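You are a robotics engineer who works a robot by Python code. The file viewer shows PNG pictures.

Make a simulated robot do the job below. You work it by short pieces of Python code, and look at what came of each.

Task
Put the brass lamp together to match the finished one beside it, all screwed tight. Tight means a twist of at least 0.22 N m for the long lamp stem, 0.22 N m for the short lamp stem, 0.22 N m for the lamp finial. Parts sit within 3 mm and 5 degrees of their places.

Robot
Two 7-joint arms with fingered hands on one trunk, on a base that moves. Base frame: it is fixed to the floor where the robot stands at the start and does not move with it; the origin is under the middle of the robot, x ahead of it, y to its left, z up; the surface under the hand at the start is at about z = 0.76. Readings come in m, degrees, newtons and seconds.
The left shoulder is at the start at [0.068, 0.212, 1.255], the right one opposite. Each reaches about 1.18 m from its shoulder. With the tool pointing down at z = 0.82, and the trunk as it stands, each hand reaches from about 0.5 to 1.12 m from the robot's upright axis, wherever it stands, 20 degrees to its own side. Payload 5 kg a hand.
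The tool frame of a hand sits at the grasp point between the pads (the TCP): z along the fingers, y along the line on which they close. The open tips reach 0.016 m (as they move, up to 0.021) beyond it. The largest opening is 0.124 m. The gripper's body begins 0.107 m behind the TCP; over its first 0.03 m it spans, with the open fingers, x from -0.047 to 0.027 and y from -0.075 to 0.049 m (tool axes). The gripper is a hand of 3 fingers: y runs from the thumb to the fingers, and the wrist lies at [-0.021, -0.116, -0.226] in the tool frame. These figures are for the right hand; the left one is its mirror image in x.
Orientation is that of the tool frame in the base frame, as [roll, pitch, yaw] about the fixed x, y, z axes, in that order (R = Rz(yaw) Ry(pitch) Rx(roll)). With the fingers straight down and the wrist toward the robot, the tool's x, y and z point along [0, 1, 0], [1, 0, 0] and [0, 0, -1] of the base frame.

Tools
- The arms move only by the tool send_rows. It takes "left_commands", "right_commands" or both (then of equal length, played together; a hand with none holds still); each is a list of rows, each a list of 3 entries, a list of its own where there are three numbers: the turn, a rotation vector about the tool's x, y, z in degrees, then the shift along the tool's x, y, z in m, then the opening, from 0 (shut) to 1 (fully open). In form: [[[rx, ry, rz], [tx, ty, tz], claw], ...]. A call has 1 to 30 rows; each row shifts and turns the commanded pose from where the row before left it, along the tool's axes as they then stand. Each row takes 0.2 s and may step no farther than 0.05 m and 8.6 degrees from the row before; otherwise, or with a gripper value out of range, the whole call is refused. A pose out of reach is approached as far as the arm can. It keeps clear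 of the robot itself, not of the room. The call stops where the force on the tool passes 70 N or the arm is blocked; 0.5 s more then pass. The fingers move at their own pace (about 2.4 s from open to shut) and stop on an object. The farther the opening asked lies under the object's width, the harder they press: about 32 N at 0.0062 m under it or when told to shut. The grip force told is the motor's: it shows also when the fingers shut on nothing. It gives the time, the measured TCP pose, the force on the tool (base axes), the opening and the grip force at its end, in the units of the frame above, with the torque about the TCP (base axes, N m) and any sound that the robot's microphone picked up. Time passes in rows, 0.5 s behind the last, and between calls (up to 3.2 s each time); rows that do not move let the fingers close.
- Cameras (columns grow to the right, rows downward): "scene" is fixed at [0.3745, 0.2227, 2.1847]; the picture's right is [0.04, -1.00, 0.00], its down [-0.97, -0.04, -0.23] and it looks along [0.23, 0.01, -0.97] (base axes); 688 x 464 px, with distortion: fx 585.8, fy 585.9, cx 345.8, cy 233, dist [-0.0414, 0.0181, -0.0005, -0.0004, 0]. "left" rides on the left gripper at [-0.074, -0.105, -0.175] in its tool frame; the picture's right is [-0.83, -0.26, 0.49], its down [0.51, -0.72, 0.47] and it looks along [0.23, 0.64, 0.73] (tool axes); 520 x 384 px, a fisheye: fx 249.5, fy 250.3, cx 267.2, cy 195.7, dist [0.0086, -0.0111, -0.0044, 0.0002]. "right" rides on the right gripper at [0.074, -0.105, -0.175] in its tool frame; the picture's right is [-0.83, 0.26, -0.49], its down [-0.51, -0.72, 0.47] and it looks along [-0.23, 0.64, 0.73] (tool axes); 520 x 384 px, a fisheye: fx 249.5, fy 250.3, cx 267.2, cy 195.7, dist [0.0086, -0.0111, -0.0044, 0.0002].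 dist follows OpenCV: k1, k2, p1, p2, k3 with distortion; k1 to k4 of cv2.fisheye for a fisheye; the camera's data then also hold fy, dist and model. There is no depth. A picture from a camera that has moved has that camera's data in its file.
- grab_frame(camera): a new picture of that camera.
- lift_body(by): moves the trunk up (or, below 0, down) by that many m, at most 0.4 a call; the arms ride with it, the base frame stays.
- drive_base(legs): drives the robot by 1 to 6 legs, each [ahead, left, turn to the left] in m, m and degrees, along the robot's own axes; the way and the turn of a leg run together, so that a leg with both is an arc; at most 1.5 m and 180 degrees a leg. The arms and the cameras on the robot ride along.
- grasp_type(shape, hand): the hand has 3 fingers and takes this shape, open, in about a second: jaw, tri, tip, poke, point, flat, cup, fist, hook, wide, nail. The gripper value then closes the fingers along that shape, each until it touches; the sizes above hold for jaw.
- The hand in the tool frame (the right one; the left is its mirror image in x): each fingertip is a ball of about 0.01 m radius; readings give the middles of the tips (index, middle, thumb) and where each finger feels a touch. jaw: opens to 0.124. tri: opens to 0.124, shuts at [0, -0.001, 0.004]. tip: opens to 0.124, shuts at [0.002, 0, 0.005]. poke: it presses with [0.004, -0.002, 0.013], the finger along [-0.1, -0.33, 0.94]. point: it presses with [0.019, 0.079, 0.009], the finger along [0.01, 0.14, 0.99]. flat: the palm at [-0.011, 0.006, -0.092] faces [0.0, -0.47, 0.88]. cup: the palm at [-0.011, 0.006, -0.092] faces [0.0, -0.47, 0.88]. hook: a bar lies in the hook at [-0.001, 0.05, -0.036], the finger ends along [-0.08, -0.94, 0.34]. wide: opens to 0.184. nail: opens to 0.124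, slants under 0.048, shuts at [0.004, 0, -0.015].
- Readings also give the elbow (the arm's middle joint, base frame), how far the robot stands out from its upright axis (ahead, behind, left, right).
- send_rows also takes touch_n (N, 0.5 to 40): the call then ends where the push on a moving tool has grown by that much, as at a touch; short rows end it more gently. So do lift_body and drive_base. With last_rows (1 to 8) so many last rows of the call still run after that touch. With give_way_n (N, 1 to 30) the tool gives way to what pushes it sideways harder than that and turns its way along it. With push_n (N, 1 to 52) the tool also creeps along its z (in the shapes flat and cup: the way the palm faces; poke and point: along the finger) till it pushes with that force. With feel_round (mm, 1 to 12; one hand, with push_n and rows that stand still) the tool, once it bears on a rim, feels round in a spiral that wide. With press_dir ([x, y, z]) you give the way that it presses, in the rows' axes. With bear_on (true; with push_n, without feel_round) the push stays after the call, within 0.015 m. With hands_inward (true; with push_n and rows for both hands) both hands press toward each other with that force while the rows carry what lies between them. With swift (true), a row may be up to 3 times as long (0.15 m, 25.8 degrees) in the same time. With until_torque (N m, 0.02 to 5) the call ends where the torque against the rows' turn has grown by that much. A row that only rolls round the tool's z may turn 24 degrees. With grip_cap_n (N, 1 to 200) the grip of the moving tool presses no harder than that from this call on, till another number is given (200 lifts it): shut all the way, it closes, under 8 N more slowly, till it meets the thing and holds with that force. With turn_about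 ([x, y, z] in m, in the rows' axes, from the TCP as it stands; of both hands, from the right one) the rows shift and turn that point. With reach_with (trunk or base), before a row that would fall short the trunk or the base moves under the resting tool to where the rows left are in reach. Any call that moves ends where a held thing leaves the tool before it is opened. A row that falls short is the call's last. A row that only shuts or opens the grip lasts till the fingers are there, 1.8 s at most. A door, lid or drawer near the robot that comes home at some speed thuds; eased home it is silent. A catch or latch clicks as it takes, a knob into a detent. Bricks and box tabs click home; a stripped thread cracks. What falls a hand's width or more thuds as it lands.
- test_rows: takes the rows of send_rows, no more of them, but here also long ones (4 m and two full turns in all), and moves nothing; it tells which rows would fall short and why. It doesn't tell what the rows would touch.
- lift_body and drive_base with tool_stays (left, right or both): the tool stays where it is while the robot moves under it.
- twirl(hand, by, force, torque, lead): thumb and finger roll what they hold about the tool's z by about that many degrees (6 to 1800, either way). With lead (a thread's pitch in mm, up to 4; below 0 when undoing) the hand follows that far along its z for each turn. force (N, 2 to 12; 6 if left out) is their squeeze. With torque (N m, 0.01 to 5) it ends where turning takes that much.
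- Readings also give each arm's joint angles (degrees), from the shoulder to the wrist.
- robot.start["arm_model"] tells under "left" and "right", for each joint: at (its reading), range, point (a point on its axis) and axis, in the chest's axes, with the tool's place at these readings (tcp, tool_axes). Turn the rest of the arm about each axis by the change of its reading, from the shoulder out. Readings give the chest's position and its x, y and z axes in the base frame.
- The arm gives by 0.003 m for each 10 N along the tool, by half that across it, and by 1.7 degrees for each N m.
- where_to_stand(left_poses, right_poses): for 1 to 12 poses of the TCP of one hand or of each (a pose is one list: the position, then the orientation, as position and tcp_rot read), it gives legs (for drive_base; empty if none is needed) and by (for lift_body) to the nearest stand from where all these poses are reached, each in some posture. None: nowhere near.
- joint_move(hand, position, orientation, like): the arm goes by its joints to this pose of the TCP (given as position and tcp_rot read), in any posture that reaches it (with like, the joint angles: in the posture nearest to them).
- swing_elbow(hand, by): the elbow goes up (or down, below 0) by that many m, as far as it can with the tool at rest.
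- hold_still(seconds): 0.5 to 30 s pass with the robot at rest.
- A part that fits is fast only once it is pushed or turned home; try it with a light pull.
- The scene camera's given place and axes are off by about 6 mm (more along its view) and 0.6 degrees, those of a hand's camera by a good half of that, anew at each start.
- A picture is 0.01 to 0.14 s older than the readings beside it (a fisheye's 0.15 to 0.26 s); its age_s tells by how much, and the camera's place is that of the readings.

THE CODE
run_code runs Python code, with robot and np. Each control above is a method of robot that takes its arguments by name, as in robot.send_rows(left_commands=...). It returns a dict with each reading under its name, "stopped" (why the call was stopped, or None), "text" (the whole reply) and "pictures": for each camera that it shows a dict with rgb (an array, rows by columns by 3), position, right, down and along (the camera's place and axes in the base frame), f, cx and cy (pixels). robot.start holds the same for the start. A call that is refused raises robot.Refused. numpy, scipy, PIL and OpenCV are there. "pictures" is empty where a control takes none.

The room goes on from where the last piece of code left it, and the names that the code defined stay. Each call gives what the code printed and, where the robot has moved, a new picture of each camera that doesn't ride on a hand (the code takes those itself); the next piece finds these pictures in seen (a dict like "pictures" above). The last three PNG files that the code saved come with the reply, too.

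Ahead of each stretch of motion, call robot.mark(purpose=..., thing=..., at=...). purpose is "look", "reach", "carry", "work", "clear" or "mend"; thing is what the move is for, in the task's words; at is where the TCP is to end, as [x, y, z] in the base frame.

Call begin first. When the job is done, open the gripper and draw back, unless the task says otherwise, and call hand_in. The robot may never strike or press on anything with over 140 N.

Request:
begin()

```text
The code runs in /workdir/runs/start0.
time_s: 0.0
left_position: [0.5238, 0.5002, 1.0979]
left_tcp_rot: [180.0, 0.1, 90.0]
left_contact_force: [0.4, -0.4, -0.3]
left_wrist_torque: [-0.02, 0.03, -0.01]
left_finger_gap: 0.1235
left_gripper_force: 0.0
left_shape: jaw
left_fingertips: [[-0.0084, 0.0705, 0.0042], [0.0156, 0.0712, 0.0044], [0.0003, -0.0719, 0.0019]]
left_joint angles: [16.5, 65.3, 36.6, 128.7, 69.2, -91.1, 22.0]
left_elbow: [0.0663, 0.6557, 1.0709]
right_position: [0.7874, -0.079, 1.0285]
right_tcp_rot: [180.0, 0.0, 90.0]
right_contact_force: [0.0, -0.6, -0.2]
right_wrist_torque: [-0.01, 0.0, 0.04]
right_finger_gap: 0.1236
right_gripper_force: 0.1
right_shape: jaw
right_fingertips: [[0.0094, 0.0707, 0.0044], [-0.0161, 0.0718, 0.0042], [-0.0003, -0.0724, 0.0021]]
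right_joint angles: [69.4, 9.3, -22.1, 106.0, 11.6, -108.2, 25.0]
right_elbow: [0.4207, -0.276, 0.9314]
trunk travel left (down, up): [-0.448, 0.115]
robot x, y, heading: [-0.0011, -0.0015, -0.0]
stands out: [0.882, 0.26, 0.745, 0.352]
chest position: [0.0496, -0.001, 1.2645]
chest axes: [[0.8998, 0.0, -0.4362], [0.0, 1.0, 0.0], [0.4362, 0.0, 0.8998]]
at 0 s; pictures: scene
```

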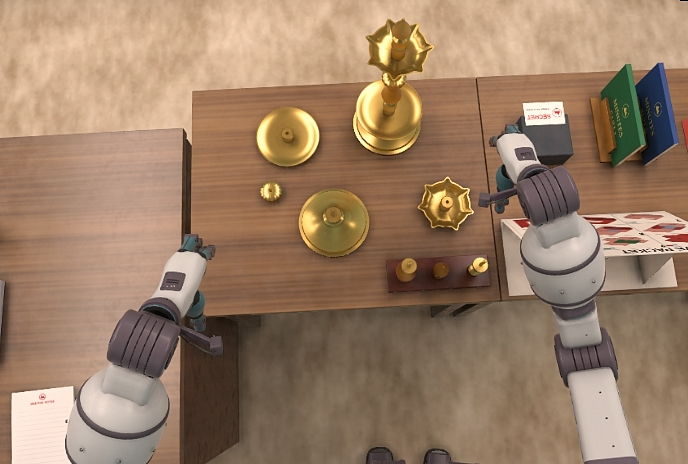

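```python
from PIL import Image
import cv2, json
print(robot.start.keys())
print(robot.start['arm_model'])
s=robot.start['pictures']['scene']
print({k:v for k,v in s.items() if k!='rgb'})
def save(p,name,box=None,k=1):
    im=Image.fromarray(p['rgb'] if isinstance(p,dict) else p)
    if box: im=im.crop(box)
    im=im.resize((int(im.width*k),int(im.height*k)),Image.LANCZOS if k!=1 else Image.NEAREST)
    im.save(name)
save(s,'s0.png',(230,0,530,310),4)
L=robot.grab_frame(camera='left'); R=robot.grab_frame(camera='right')
print(L.keys()); print(L['text'])
save(L['pictures']['left'],'l0.png',k=2); save(R['pictures']['right'],'r0.png',k=2)
```

```text
dict_keys(['stopped', 'text', 'time_s', 'left_position', 'left_tcp_rot', 'left_contact_force', 'left_wrist_torque', 'left_finger_gap', 'left_gripper_force', 'left_shape', 'left_fingertips', 'left_joint angles', 'left_elbow', 'right_position', 'right_tcp_rot', 'right_contact_force', 'right_wrist_torque', 'right_finger_gap', 'right_gripper_force', 'right_shape', 'right_fingertips', 'right_joint angles', 'right_elbow', 'trunk travel left (down, up)', 'robot x, y, heading', 'stands out', 'chest position', 'chest axes', 'pictures', 'arm_model'])
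{'left': {'at': [16.53, 65.3, 36.59, 128.75, 69.24, -91.1, 22.0], 'range': [[-66.0, 170.0], [-23.0, 147.0], [-147.0, 147.0], [2.0, 144.0], [-164.0, 164.0], [-115.0, 115.0], [-172.0, 172.0]], 'point': [[0.02, 0.1279, 0.0], [0.02, 0.2117, 0.0], [0.0371, 0.3421, -0.0575], [0.099, 0.6553, -0.1648], [0.1735, 0.6334, -0.0414], [0.2953, 0.521, 0.209], [0.3442, 0.521, 0.1839]], 'axis': [[0.0, -1.0, 0.0], [0.9587, 0.0, 0.2845], [-0.1189, -0.9085, 0.4006], [0.779, -0.3355, -0.5297], [-0.4057, 0.3744, -0.8338], [-0.1708, -0.9272, -0.3332], [-0.8899, 0.0001, 0.4561]], 'slides': [False, False, False, False, False, False, False], 'tcp': [0.4979, 0.4997, 0.0566], 'tool_axes': [[0.0, 1.0, -0.0001], [0.8998, 0.0, 0.4363], [0.4363, -0.0001, -0.8998]]}, 'right': {'at': [69.37, 9.31, -22.09, 105.96, 11.64, -108.21, 24.99], 'range': [[-66.0, 170.0], [-23.0, 147.0], [-147.0, 147.0], [2.0, 144.0], [-164.0, 164.0], [-115.0, 115.0], [-172.0, 172.0]], 'point': [[0.02, -0.128, 0.0], [0.02, -0.2117, 0.0], [0.1525, -0.235, -0.0499], [0.4756, -0.2758, -0.1359], [0.5275, -0.2211, -0.0112], [0.5619, -0.1006, 0.2617], [0.6109, -0.1006, 0.2366]], 'axis': [[0.0, -1.0, 0.0], [-0.3523, 0.0, -0.9359], [0.9236, -0.1618, -0.3476], [-0.0079, -0.9144, 0.4047], [0.1147, 0.4012, 0.9088], [0.1927, -0.9064, 0.3759], [0.8899, 0.0, -0.4562]], 'slides': [False, False, False, False, False, False, False], 'tcp': [0.7645, -0.0792, 0.1093], 'tool_axes': [[0.0, 1.0, 0.0], [0.8999, 0.0, 0.4361], [0.4361, 0.0, -0.8999]]}}
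{'position': array([0.3745, 0.2227, 2.1847]), 'right': array([ 0.04  , -0.9992,  0.    ]), 'down': array([-0.9718, -0.0389, -0.2327]), 'along': array([ 0.2325,  0.0093, -0.9725]), 'f': 585.8, 'cx': 345.8, 'cy': 233.0, 'fy': 585.9, 'dist': array([-0.0414,  0.0181, -0.0005, -0.0004,  0.    ]), 'model': 'radial', 'age_s': 0.025}
dict_keys(['stopped', 'text', 'taken', 'pictures'])
taken
at 0 s; pictures: s0.png, l0.png, r0.png
```

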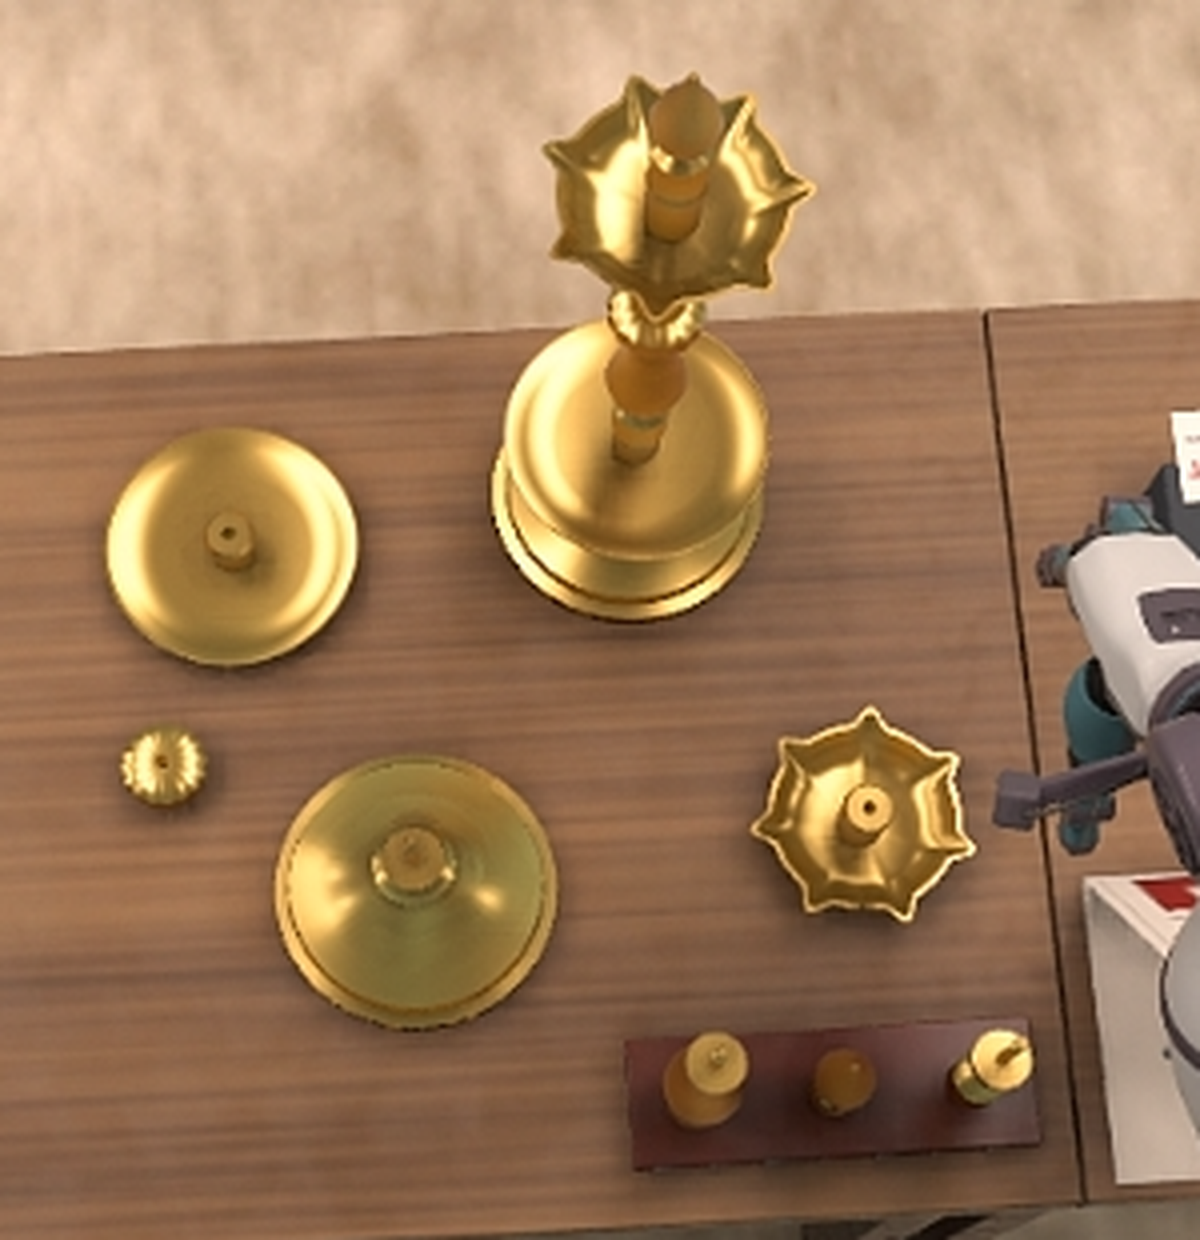

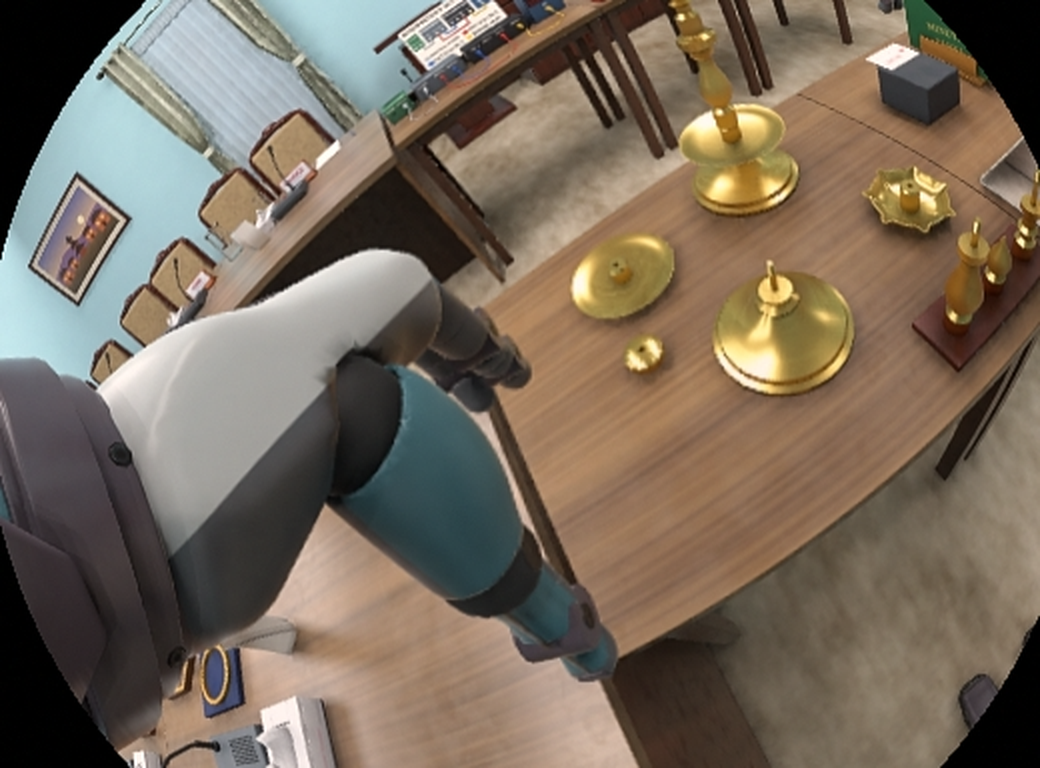

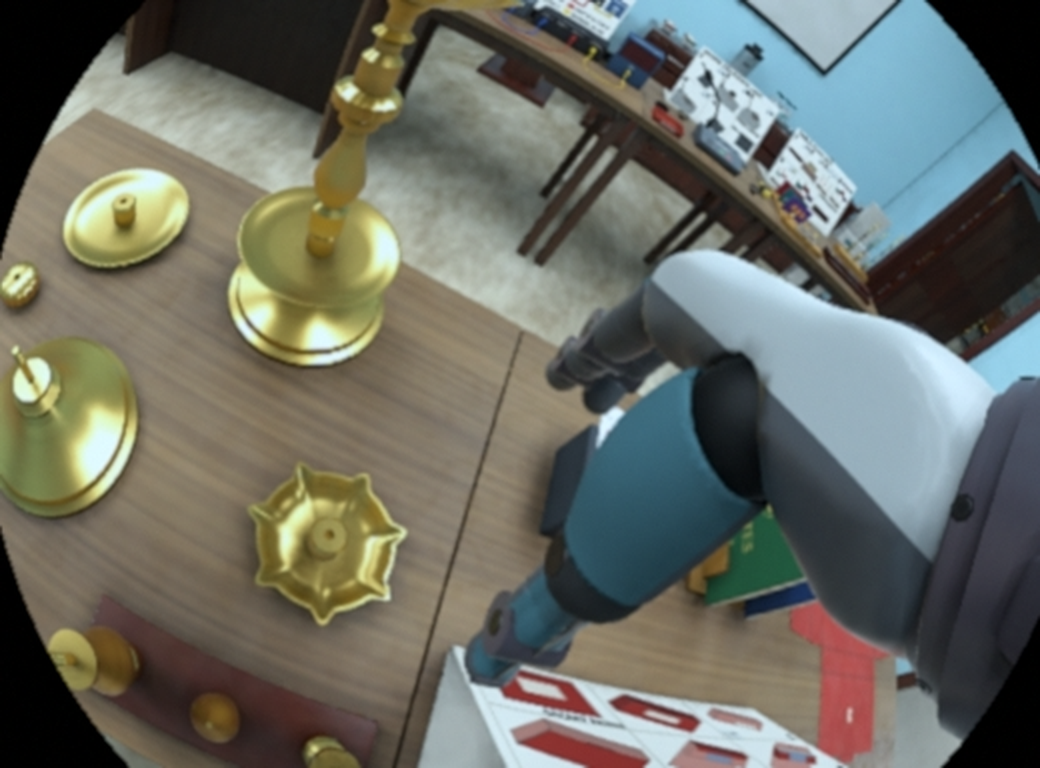

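```python
from scipy.spatial.transform import Rotation as Rot
l0=L['pictures']['left']; r0=R['pictures']['right']; s0=s
for p in (l0,r0): print({k:v for k,v in p.items() if k!='rgb'})
def Kof(p): return np.array([[p['f'],0,p['cx']],[0,p.get('fy',p['f']),p['cy']],[0,0,1.]])
def Rof(p): return np.array([p['right'],p['down'],p['along']]).T
def ray(p,uv):
    pt=np.array(uv,float).reshape(1,1,2)
    if p['model']=='radial': n=cv2.undistortPoints(pt,Kof(p),np.array(p['dist'],float))[0,0]
    else: n=cv2.fisheye.undistortPoints(pt,Kof(p),np.array(p['dist'],float).reshape(4,1))[0,0]
    d=Rof(p)@np.array([n[0],n[1],1.]); return np.array(p['position'],float),d/np.linalg.norm(d)
def proj(p,X):
    X=np.atleast_2d(np.array(X,float)); c=(X-np.array(p['position']))@Rof(p)
    if p['model']=='radial': 
        uv=cv2.projectPoints(c.reshape(-1,1,3),np.zeros(3),np.zeros(3),Kof(p),np.array(p['dist'],float))[0][:,0]
    else:
        r=np.hypot(c[:,0],c[:,1]); th=np.arctan2(r,c[:,2]); k=p['dist']
        td=th*(1+k[0]*th**2+k[1]*th**4+k[2]*th**6+k[3]*th**8)
        uv=np.c_[p['f']*td*c[:,0]/np.maximum(r,1e-12)+p['cx'],p['fy']*td*c[:,1]/np.maximum(r,1e-12)+p['cy']]
    return uv if len(uv)>1 else uv[0]
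def onz(p,uv,z):
    o,d=ray(p,uv); return o+d*(z-o[2])/d[2]
def tri(*obs):
    A=np.zeros((3,3));b=np.zeros(3);rs=[]
    for p,uv in obs:
        o,d=ray(p,uv); M=np.eye(3)-np.outer(d,d); A+=M;b+=M@o; rs.append((o,d))
    X=np.linalg.solve(A,b)
    return X,[round(float(np.linalg.norm(np.cross(X-o,d))),4) for o,d in rs]
from PIL import ImageDraw
def zoom(p,name,box,k=6,pts=None,grid=10):
    rgb=p['rgb'] if isinstance(p,dict) else p
    im=Image.fromarray(rgb).crop(box); im=im.resize((im.width*k,im.height*k),Image.BICUBIC)
    d=ImageDraw.Draw(im)
    if grid:
        for u in range((box[0]//grid+1)*grid,box[2],grid):
            x=(u-box[0]+.5)*k; d.line([(x,0),(x,6)],fill=(0,255,255)); d.text((x-8,8),str(u),fill=(0,255,255))
        for v in range((box[1]//grid+1)*grid,box[3],grid):
            y=(v-box[1]+.5)*k; d.line([(0,y),(6,y)],fill=(0,255,255)); d.text((8,y-5),str(v),fill=(0,255,255))
    if pts is not None:
        for u,v in np.array(pts).reshape(-1,2):
            x=(u-box[0]+.5)*k;y=(v-box[1]+.5)*k; d.ellipse([x-1.5,y-1.5,x+1.5,y+1.5],fill=(255,0,0))
    if name: im.save(name)
    return im
zoom(l0,'a.png',(270,0,520,210),5)
zoom(r0,'b.png',(0,0,230,200),5)
zoom(r0,'c.png',(0,160,230,384),5)
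```

```text
{'position': array([0.4165, 0.4268, 1.2738]), 'right': array([-0.2608, -0.8311, -0.4912]), 'down': array([-0.7227,  0.5055, -0.4714]), 'along': array([ 0.6401,  0.2321, -0.7324]), 'f': 249.5, 'cx': 267.2, 'cy': 195.7, 'fy': 250.3, 'dist': array([ 0.0086, -0.0111, -0.0044,  0.0002]), 'model': 'fisheye', 'age_s': 0.237}
{'position': array([ 0.6802, -0.0046,  1.204 ]), 'right': array([ 0.2608, -0.8306,  0.492 ]), 'down': array([-0.7221, -0.5061, -0.4717]), 'along': array([ 0.6407, -0.2322, -0.7318]), 'f': 249.5, 'cx': 267.2, 'cy': 195.7, 'fy': 250.3, 'dist': array([ 0.0086, -0.0111, -0.0044,  0.0002]), 'model': 'fisheye', 'age_s': 0.236}
at 0 s; pictures: a.png, b.png, c.png
```

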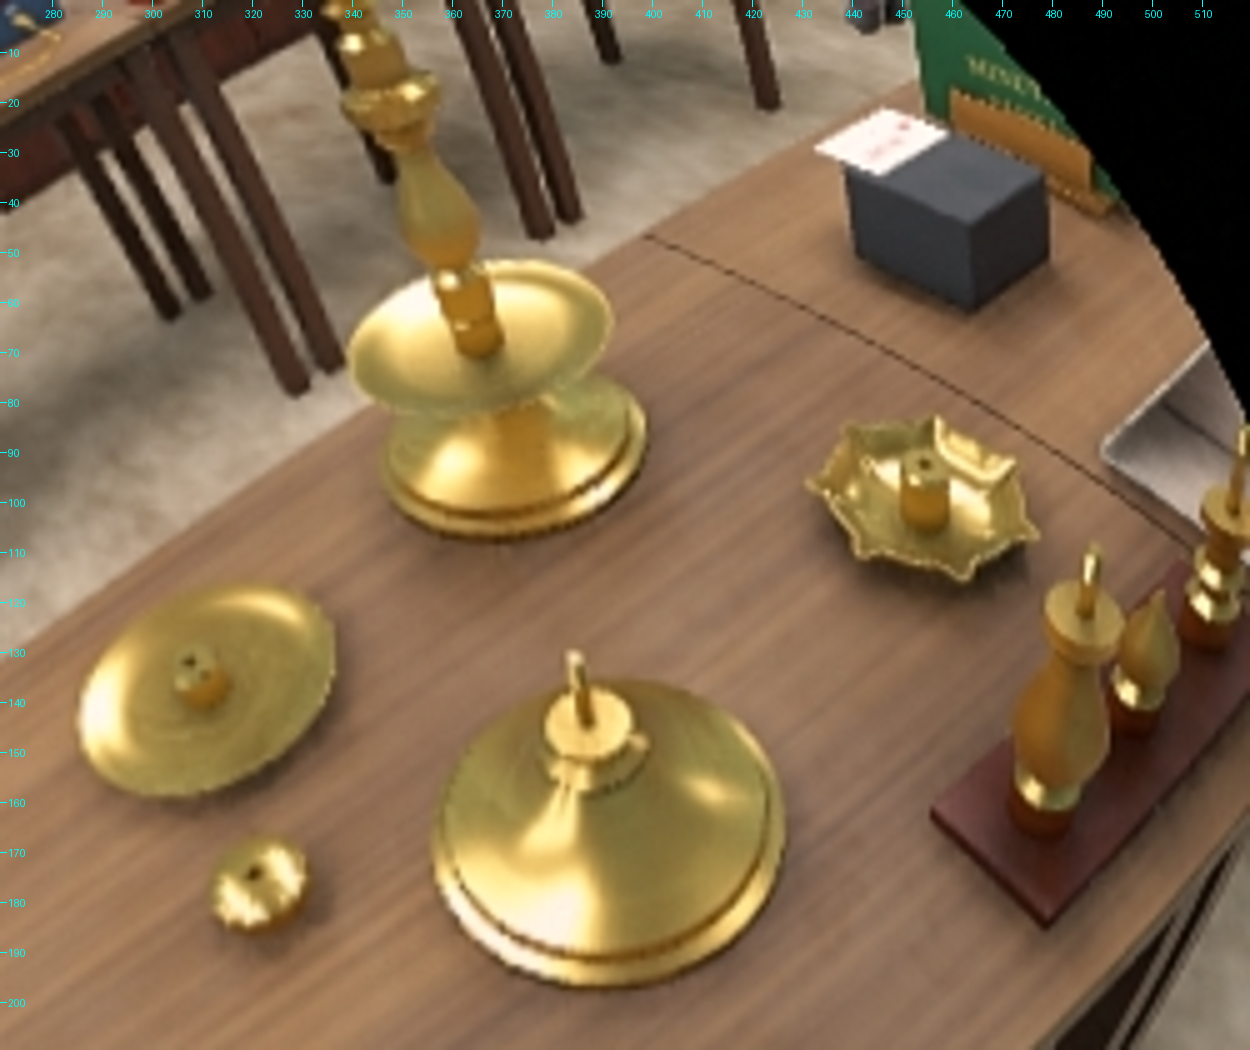

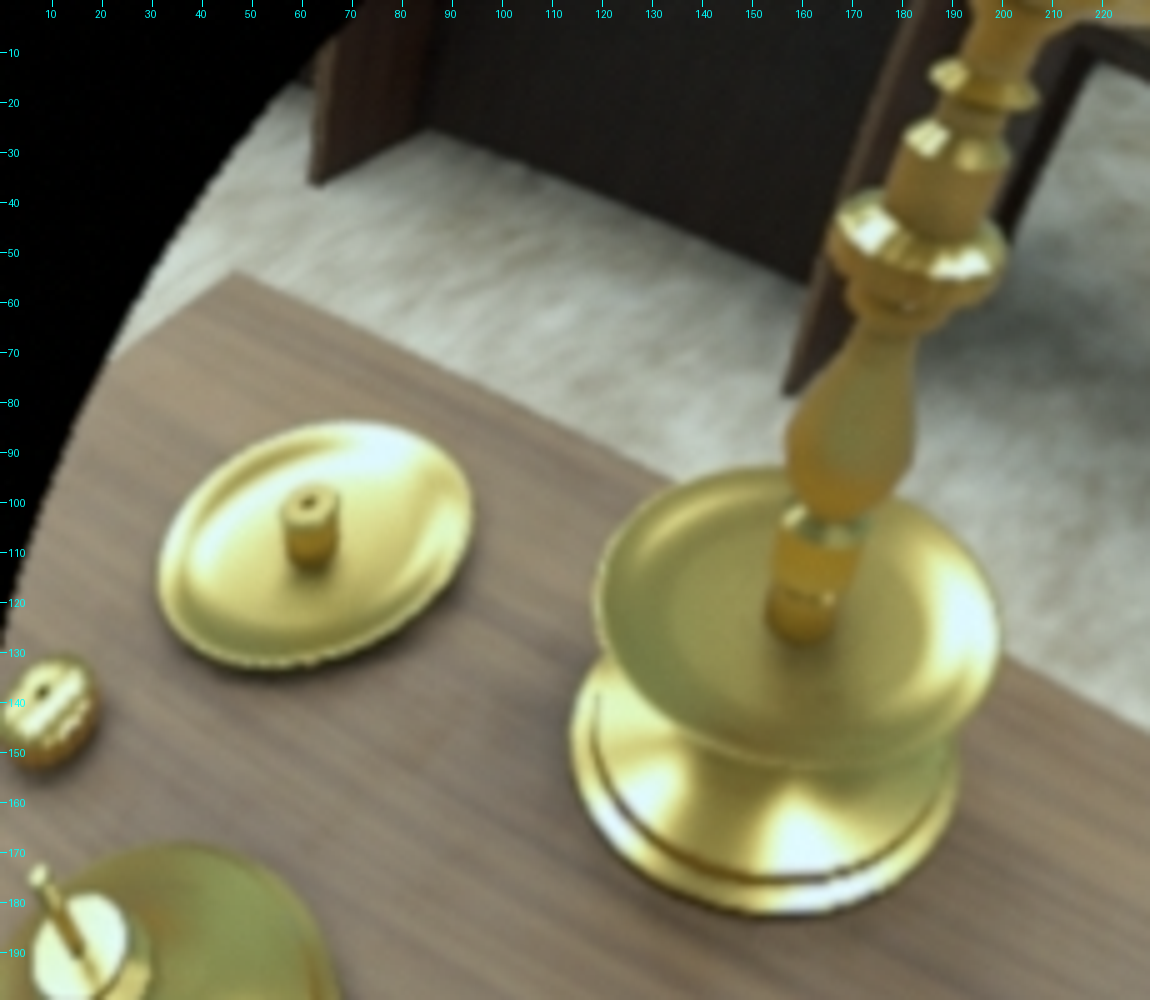

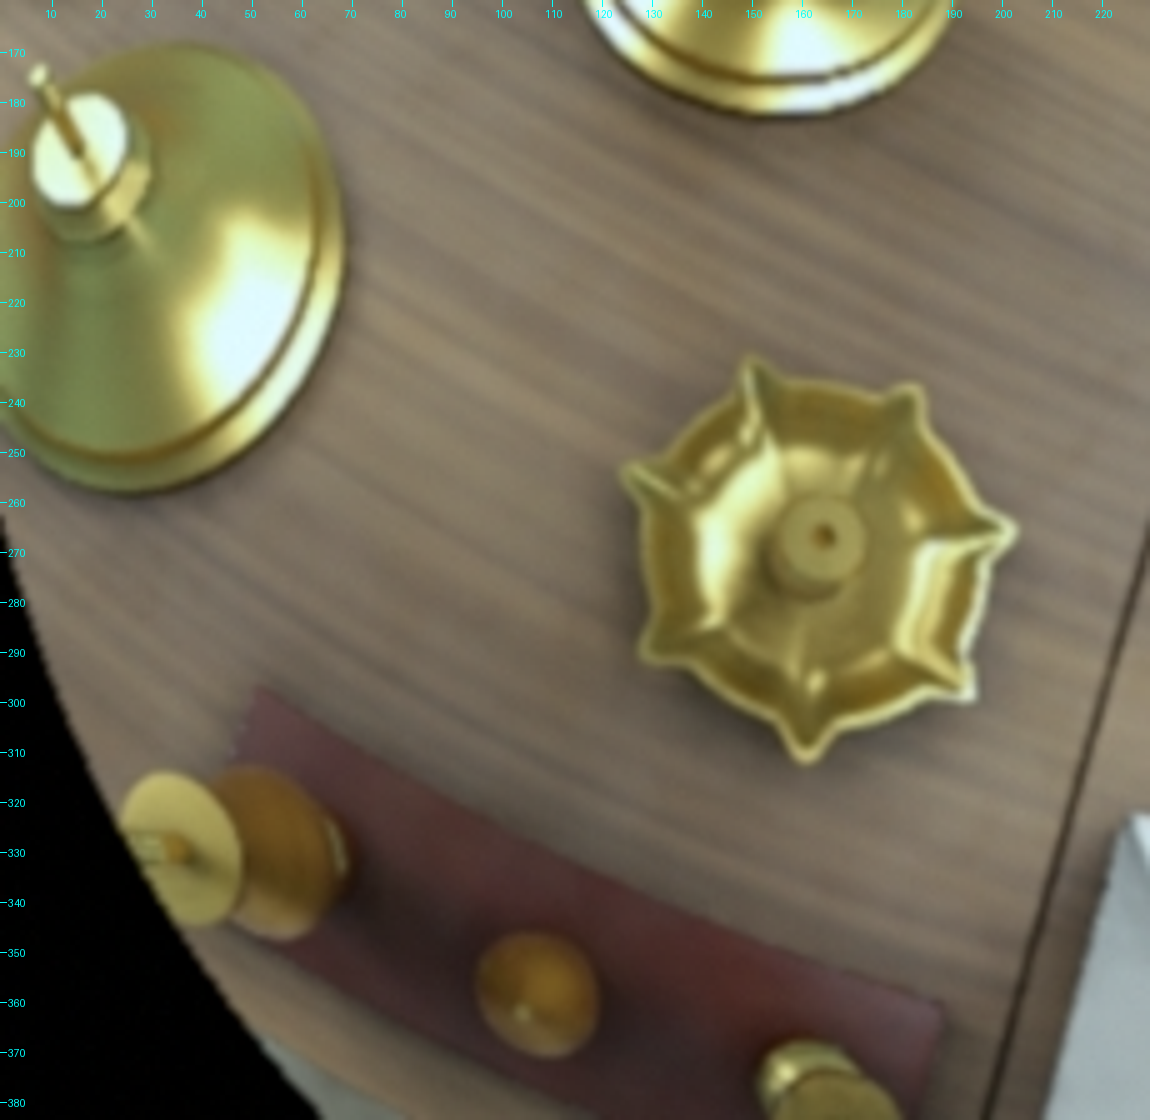

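```python
def avg(cam,n=6):
    ps=[robot.grab_frame(camera=cam)['pictures'][cam] for i in range(n)]
    p=dict(ps[-1]); p['rgb']=np.clip(np.mean([q['rgb'].astype(float) for q in ps],0)+.5,0,255).astype(np.uint8); return p
s0=avg('scene'); l0=avg('left'); r0=avg('right')
zoom(s0,'a.png',(250,95,380,265),7)
zoom(s0,'b.png',(380,165,500,300),9)
zoom(s0,'c.png',(340,10,450,165),7)
```

```text
at 0 s; pictures: a.png, b.png, c.png
```

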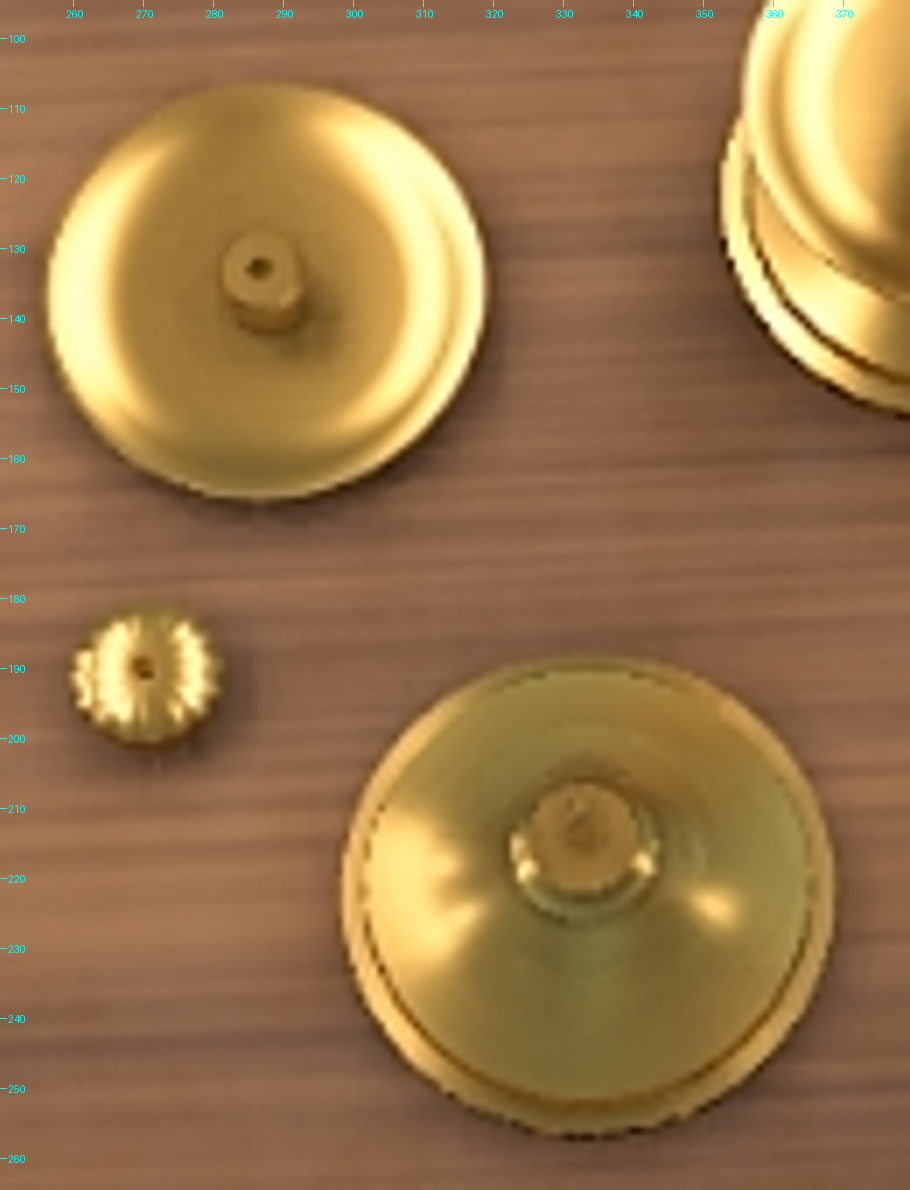

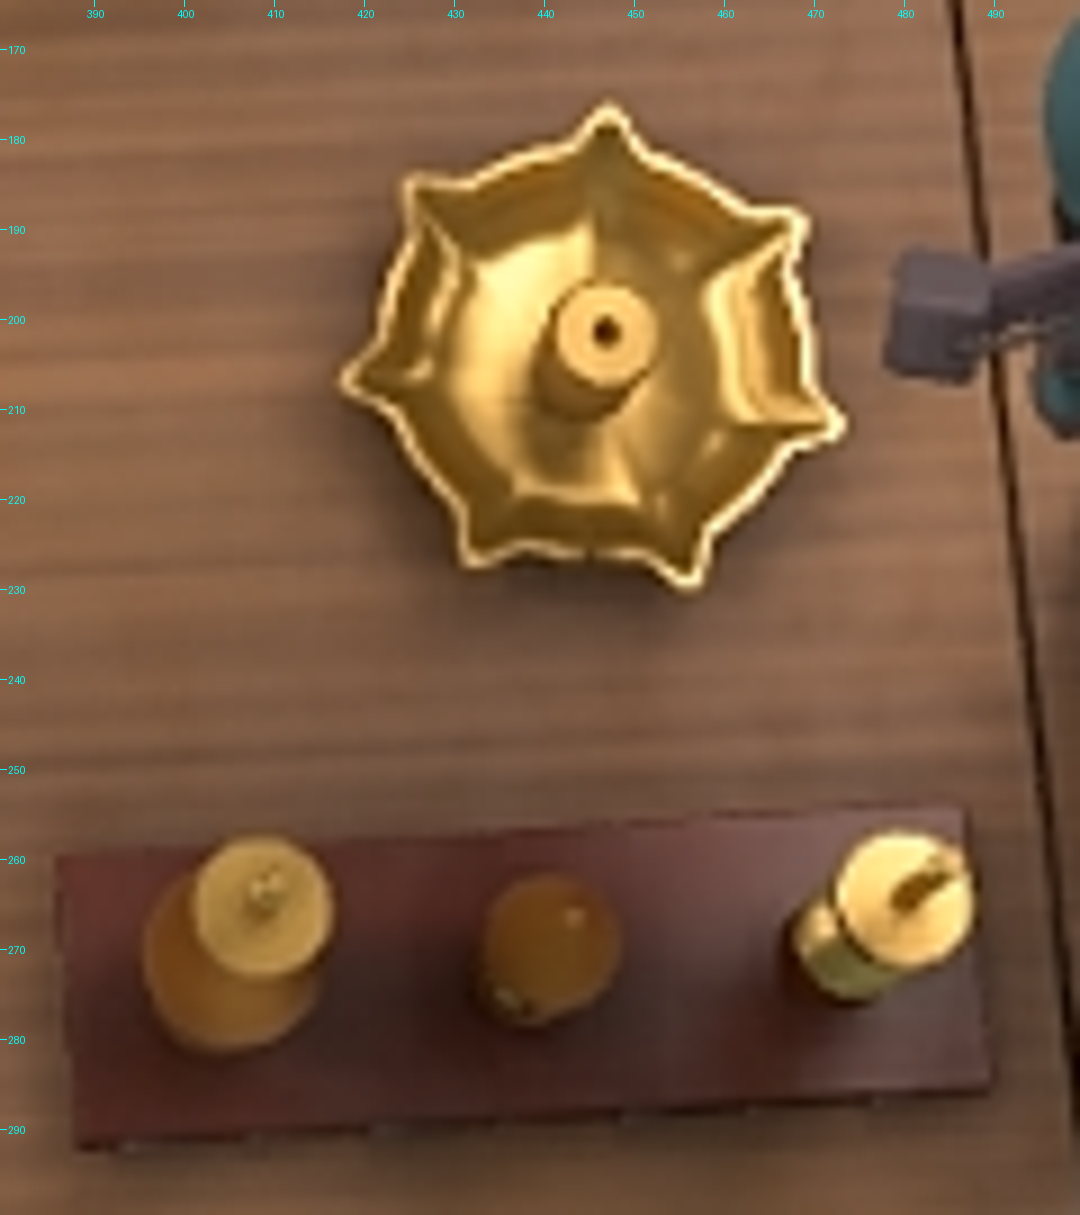

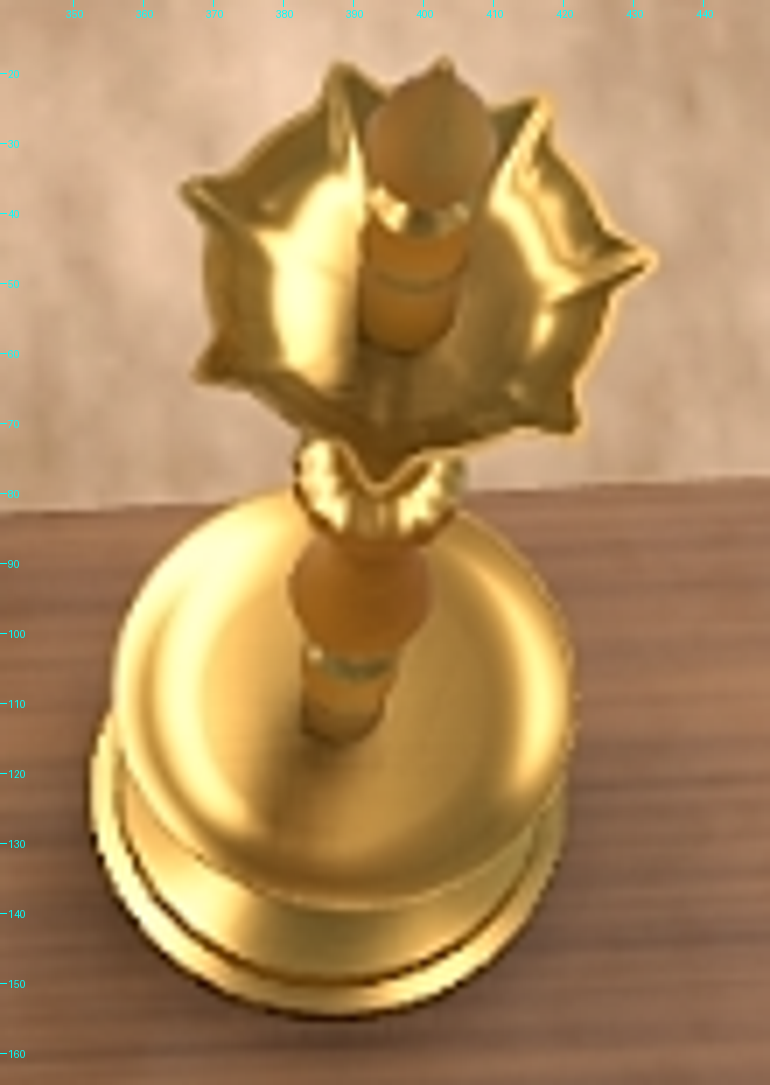

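```python
from scipy.optimize import least_squares
np.set_printoptions(precision=4,suppress=True,linewidth=150)
PIC={'s0':(s0,'scene',None),'l0':(l0,'left',None),'r0':(r0,'right',None)}
OBS={
'dish':{'s0':(286.5,132.8),'l0':(307.7,131.9),'r0':(61.1,99.9)},
'ring':{'s0':(269.9,189.8),'l0':(320.5,174.1),'r0':(8.1,137.9)},
'basetop':{'s0':(332.8,213.9),'l0':(387.1,144.3),'r0':(15.5,189.5)},
'basetip':{'s0':(332.2,210.5),'l0':(384.3,130.5),'r0':(7.1,174.3)},
'bowl':{'s0':(446.8,201.2),'l0':(454.5,92.3),'r0':(164.3,266.7)},
'longfl':{'s0':(408.8,265.3),'l0':(486.3,122.1),'r0':(35.7,329.3)},
'longtip':{'s0':(409.9,262.5),'l0':(488.3,109.1)},
'fintip':{'s0':(443.3,266.3),'l0':(501.9,117.5),'r0':(104.1,362.1)},
'shortfl':{'s0':(479.9,264.4),'l0':(516.3,101.9)},
'shorttip':{'s0':(484.3,260.5),'l0':(518.7,85.1)},
'rack1':{'s0':(385.4,259.7),'l0':(455.9,161.9),'r0':(51.1,296.3)},
'rack2':{'s0':(387.9,291.5),'l0':(478.7,182.9)},
'rack3':{'s0':(486.5,253.9),'r0':(188.3,360.5)},
'tcorner':{'s0':(192.5,91),'r0':(46.5,53.5)},
'seam':{'s0':(476.5,77.5),'l0':(398.5,46.3),'r0':(260,166.5)},
}
for k,o in OBS.items(): print(k,*tri(*[(PIC[n][0],uv) for n,uv in o.items()]))
CAL={'scene':np.zeros(6),'left':np.zeros(6),'right':np.zeros(6)}
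def corr(p,c):
    if isinstance(c,str): c=CAL[c]
    q=dict(p); R0=Rof(p); U,_,Vt=np.linalg.svd(R0); R0=U@Vt
    R1=R0@Rot.from_rotvec(c[3:]).as_matrix(); q['position']=np.array(p['position'])+R0@c[:3]
    q['right'],q['down'],q['along']=R1.T; return q
def bundle(OBS,extra=None,sig=0.5,verbose=True):
    names=list(OBS); cams=['scene','left','right']
    X0=[tri(*[(PIC[n][0],uv) for n,uv in OBS[k].items()])[0] for k in names]
    sg=np.array([.004,.004,.008,.007,.007,.007]+[.002,.002,.003,.004,.004,.004]*2)
    def f(x):
        C={c:x[6*i:6*i+6] for i,c in enumerate(cams)}; P=dict(zip(names,x[18:].reshape(-1,3)))
        Q={n:corr(v[0],C[v[1]]) for n,v in PIC.items()}
        r=[x[:18]/sg]
        for k in names:
            for n,uv in OBS[k].items(): r.append((proj(Q[n],P[k])-uv)/sig)
        if extra: r.append(np.array(extra(P,Q,C)))
        return np.concatenate(r)
    so=least_squares(f,np.r_[np.zeros(18),np.ravel(X0)],x_scale=0.003,loss='soft_l1',f_scale=2)
    x=so.x; P=dict(zip(names,x[18:].reshape(-1,3)))
    for i,c in enumerate(cams): CAL[c]=x[6*i:6*i+6]
    cov=np.linalg.inv(so.jac.T@so.jac); sd=np.sqrt(np.diag(cov))
    if verbose:
        for c in cams: print(c,CAL[c][:3]*1000,np.degrees(CAL[c][3:]))
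        for i,k in enumerate(names):
            print(k,P[k],sd[18+3*i:21+3*i]*1000,{n:np.round(proj(corr(PIC[n][0],PIC[n][1]),P[k])-uv,1).tolist() for n,uv in OBS[k].items()})
    return P
def ex(P,Q,C):
    return list((P['basetop'][:2]-P['basetip'][:2])/.0003)+[(P['rack1'][2]-P['rack2'][2])/.0005,(P['rack1'][2]-P['rack3'][2])/.0005,(P['tcorner'][2]-P['seam'][2])/.0005]
P=bundle(OBS,ex)
```

```text
dish [0.9669 0.3982 0.7888] [0.0013, 0.0014, 0.0008]
ring [0.8151 0.4309 0.7812] [0.0013, 0.0007, 0.0007]
basetop [0.7412 0.2687 0.8402] [0.0005, 0.0012, 0.0012]
basetip [0.7394 0.2687 0.8849] [0.0021, 0.0022, 0.0009]
bowl [ 0.7937 -0.009   0.8023] [0.0016, 0.0025, 0.0039]
longfl [0.6119 0.0936 0.9051] [0.0013, 0.0021, 0.0019]
longtip [0.6136 0.0936 0.9369] [0.0009, 0.0009]
fintip [0.6197 0.01   0.8635] [0.0015, 0.0022, 0.0026]
shortfl [ 0.6298 -0.0764  0.8583] [0.0002, 0.0002]
shorttip [ 0.6297 -0.0744  0.9099] [0.0009, 0.0009]
rack1 [0.6476 0.1368 0.7712] [0.0014, 0.0008, 0.0016]
rack2 [0.5718 0.1288 0.7726] [0.0013, 0.0013]
rack3 [ 0.667  -0.1045  0.8005] [0.0012, 0.0012]
tcorner [1.0933 0.6609 0.756 ] [0.0033, 0.0033]
seam [ 1.1598 -0.1002  0.7528] [0.0023, 0.0062, 0.008]
scene [ 0.9289 -1.0888 -0.873 ] [-0.1124 -0.0227  0.4648]
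left [ 0.7361  0.5762 -0.6256] [0.0018 0.1234 0.3666]
right [-0.211  -0.84   -0.0679] [ 0.2681  0.1427 -0.4746]
dish [0.9651 0.3962 0.7886] [4.0761 2.6064 4.6944] {'s0': [-0.2, -0.0], 'l0': [0.0, -0.2], 'r0': [0.0, 0.1]}
ring [0.8144 0.4299 0.7793] [3.3624 2.5469 4.6109] {'s0': [0.1, -0.1], 'l0': [-0.1, 0.0], 'r0': [-0.1, 0.1]}
basetop [0.7395 0.2677 0.8385] [2.6229 1.9376 3.7621] {'s0': [-0.1, 0.4], 'l0': [0.1, -0.1], 'r0': [-0.2, 0.0]}
basetip [0.7394 0.2677 0.8826] [2.6175 1.9327 3.4637] {'s0': [0.1, -1.2], 'l0': [0.0, 0.2], 'r0': [0.0, 0.0]}
bowl [ 0.7929 -0.0111  0.7982] [3.0243 2.4228 4.8448] {'s0': [0.0, -0.1], 'l0': [-0.0, 0.0], 'r0': [-0.0, 0.0]}
longfl [0.6102 0.0927 0.9017] [2.2496 1.9571 3.3148] {'s0': [-0.3, 0.0], 'l0': [0.2, -0.1], 'r0': [0.1, -0.0]}
longtip [0.6105 0.0932 0.9354] [2.3765 2.2388 3.6077] {'s0': [-0.0, -0.1], 'l0': [0.1, 0.0]}
fintip [0.6179 0.0079 0.8583] [2.3702 2.1783 3.8029] {'s0': [0.1, 0.2], 'l0': [0.1, -0.0], 'r0': [-0.0, -0.2]}
shortfl [ 0.6255 -0.0769  0.856 ] [2.6835 2.926  4.6002] {'s0': [0.0, 0.1], 'l0': [-0.2, -0.1]}
shorttip [ 0.6254 -0.0751  0.9081] [2.603  2.8234 4.1834] {'s0': [-0.0, -0.1], 'l0': [0.1, 0.0]}
rack1 [0.6463 0.1357 0.7674] [2.5366 2.1098 4.2632] {'s0': [0.2, 0.3], 'l0': [-0.4, -0.5], 'r0': [-0.2, 0.1]}
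rack2 [0.5694 0.1279 0.7675] [2.4822 2.3467 4.2826] {'s0': [0.3, -0.3], 'l0': [-0.1, 0.5]}
rack3 [ 0.6689 -0.1136  0.7674] [2.748  2.889  4.2879] {'s0': [0.0, 0.2], 'r0': [0.0, -0.1]}
tcorner [1.0922 0.6589 0.7552] [5.3124 4.3233 5.588 ] {'s0': [-0.1, -0.1], 'r0': [-0.0, 0.3]}
seam [ 1.1544 -0.1011  0.7552] [5.5874 3.5583 5.5875] {'s0': [-0.2, 0.3], 'l0': [0.3, 0.2], 'r0': [0.5, -0.5]}
at 0 s; pictures: none, as the robot has not moved
```

```python
def side(p,xy,z0,z1,w=0.05,res=0.00025,name=None,prof=None):
    o=np.array(p['position']); d=np.array([xy[0]-o[0],xy[1]-o[1],0]); d/=np.linalg.norm(d); e=np.array([d[1],-d[0],0])
    a=np.arange(-w,w,res); z=np.arange(z1,z0,-res); A,Z=np.meshgrid(a,z)
    X=np.array([xy[0],xy[1],0])+A[...,None]*e+Z[...,None]*np.array([0,0,1.])
    uv=proj(p,X.reshape(-1,3)).reshape(*A.shape,2).astype(np.float32)
    im=Image.fromarray(cv2.remap(p['rgb'],uv[...,0],uv[...,1],cv2.INTER_CUBIC)); dr=ImageDraw.Draw(im)
    for zz in np.arange(np.ceil(z0*100)/100,z1,0.01):
        y=(z1-zz)/res; dr.line([(0,y),(8,y)],fill=(0,255,255)); dr.text((10,y-5),'%d'%round(zz*1000),fill=(0,255,255))
    for aa in np.arange(-np.floor(w*100)/100,w,0.01):
        x=(aa+w)/res; dr.line([(x,0),(x,8)],fill=(0,255,255)); dr.text((x-5,10),'%d'%round(aa*1000),fill=(0,255,255))
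    for y in range(0,im.height,10): dr.point((w/res,y),fill=(255,0,0))
    if name: im.save(name)
    return im
def top(p,xy,z,w=0.05,res=0.00025,name=None,circ=()):
    a=np.arange(-w,w,res); A,B=np.meshgrid(a,a)
    X=np.stack([xy[0]-B,xy[1]-A,np.full_like(A,z)],-1)
    uv=proj(p,X.reshape(-1,3)).reshape(*A.shape,2).astype(np.float32)
    im=Image.fromarray(cv2.remap(p['rgb'],uv[...,0],uv[...,1],cv2.INTER_CUBIC)); dr=ImageDraw.Draw(im)
    c=w/res; dr.line([(c-3,c),(c+3,c)],fill=(255,0,0)); dr.line([(c,c-3),(c,c+3)],fill=(255,0,0))
    for r in circ:
        for t in np.linspace(0,2*np.pi,48,endpoint=False): 
            x,y=c+r/res*np.cos(t),c+r/res*np.sin(t); dr.ellipse([x-.7,y-.7,x+.7,y+.7],fill=(255,0,0))
    if name: im.save(name)
    return im
def hcat(ims,name=None):
    W=sum(i.width for i in ims);H=max(i.height for i in ims); o=Image.new('RGB',(W,H));x=0
    for i in ims: o.paste(i,(x,0));x+=i.width
    if name:o.save(name)
    return o
def vcat(ims,name=None):
    W=max(i.width for i in ims);H=sum(i.height for i in ims); o=Image.new('RGB',(W,H));y=0
    for i in ims: o.paste(i,(0,y));y+=i.height
    if name:o.save(name)
    return o
S0,L0,R0=corr(s0,'scene'),corr(l0,'left'),corr(r0,'right')
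ref,e=tri((S0,(388.8,109.8)),(L0,(365.5,66.6)),(R0,(158.5,122.8))); print(ref,e)
hcat([side(L0,ref,0.74,1.2,0.09,0.0004),side(R0,ref,0.74,1.2,0.09,0.0004),side(S0,ref,0.74,1.2,0.09,0.0004)],'a.png')
hcat([side(L0,P[k],0.74,0.95,0.04,0.0002) for k in ('longfl','fintip','shortfl')],'b.png')
vcat([hcat([side(L0,P['basetop'],0.72,0.9,0.09,0.0003),side(L0,P['dish'],0.72,0.9,0.09,0.0003)]),hcat([side(L0,P['ring'],0.72,0.85,0.09,0.0003),side(L0,P['bowl'],0.72,0.85,0.09,0.0003)])],'c.png')
```

```text
[1.0081 0.1396 0.8492] [0.0008, 0.0016, 0.0016]
at 0 s; pictures: a.png, b.png, c.png
```

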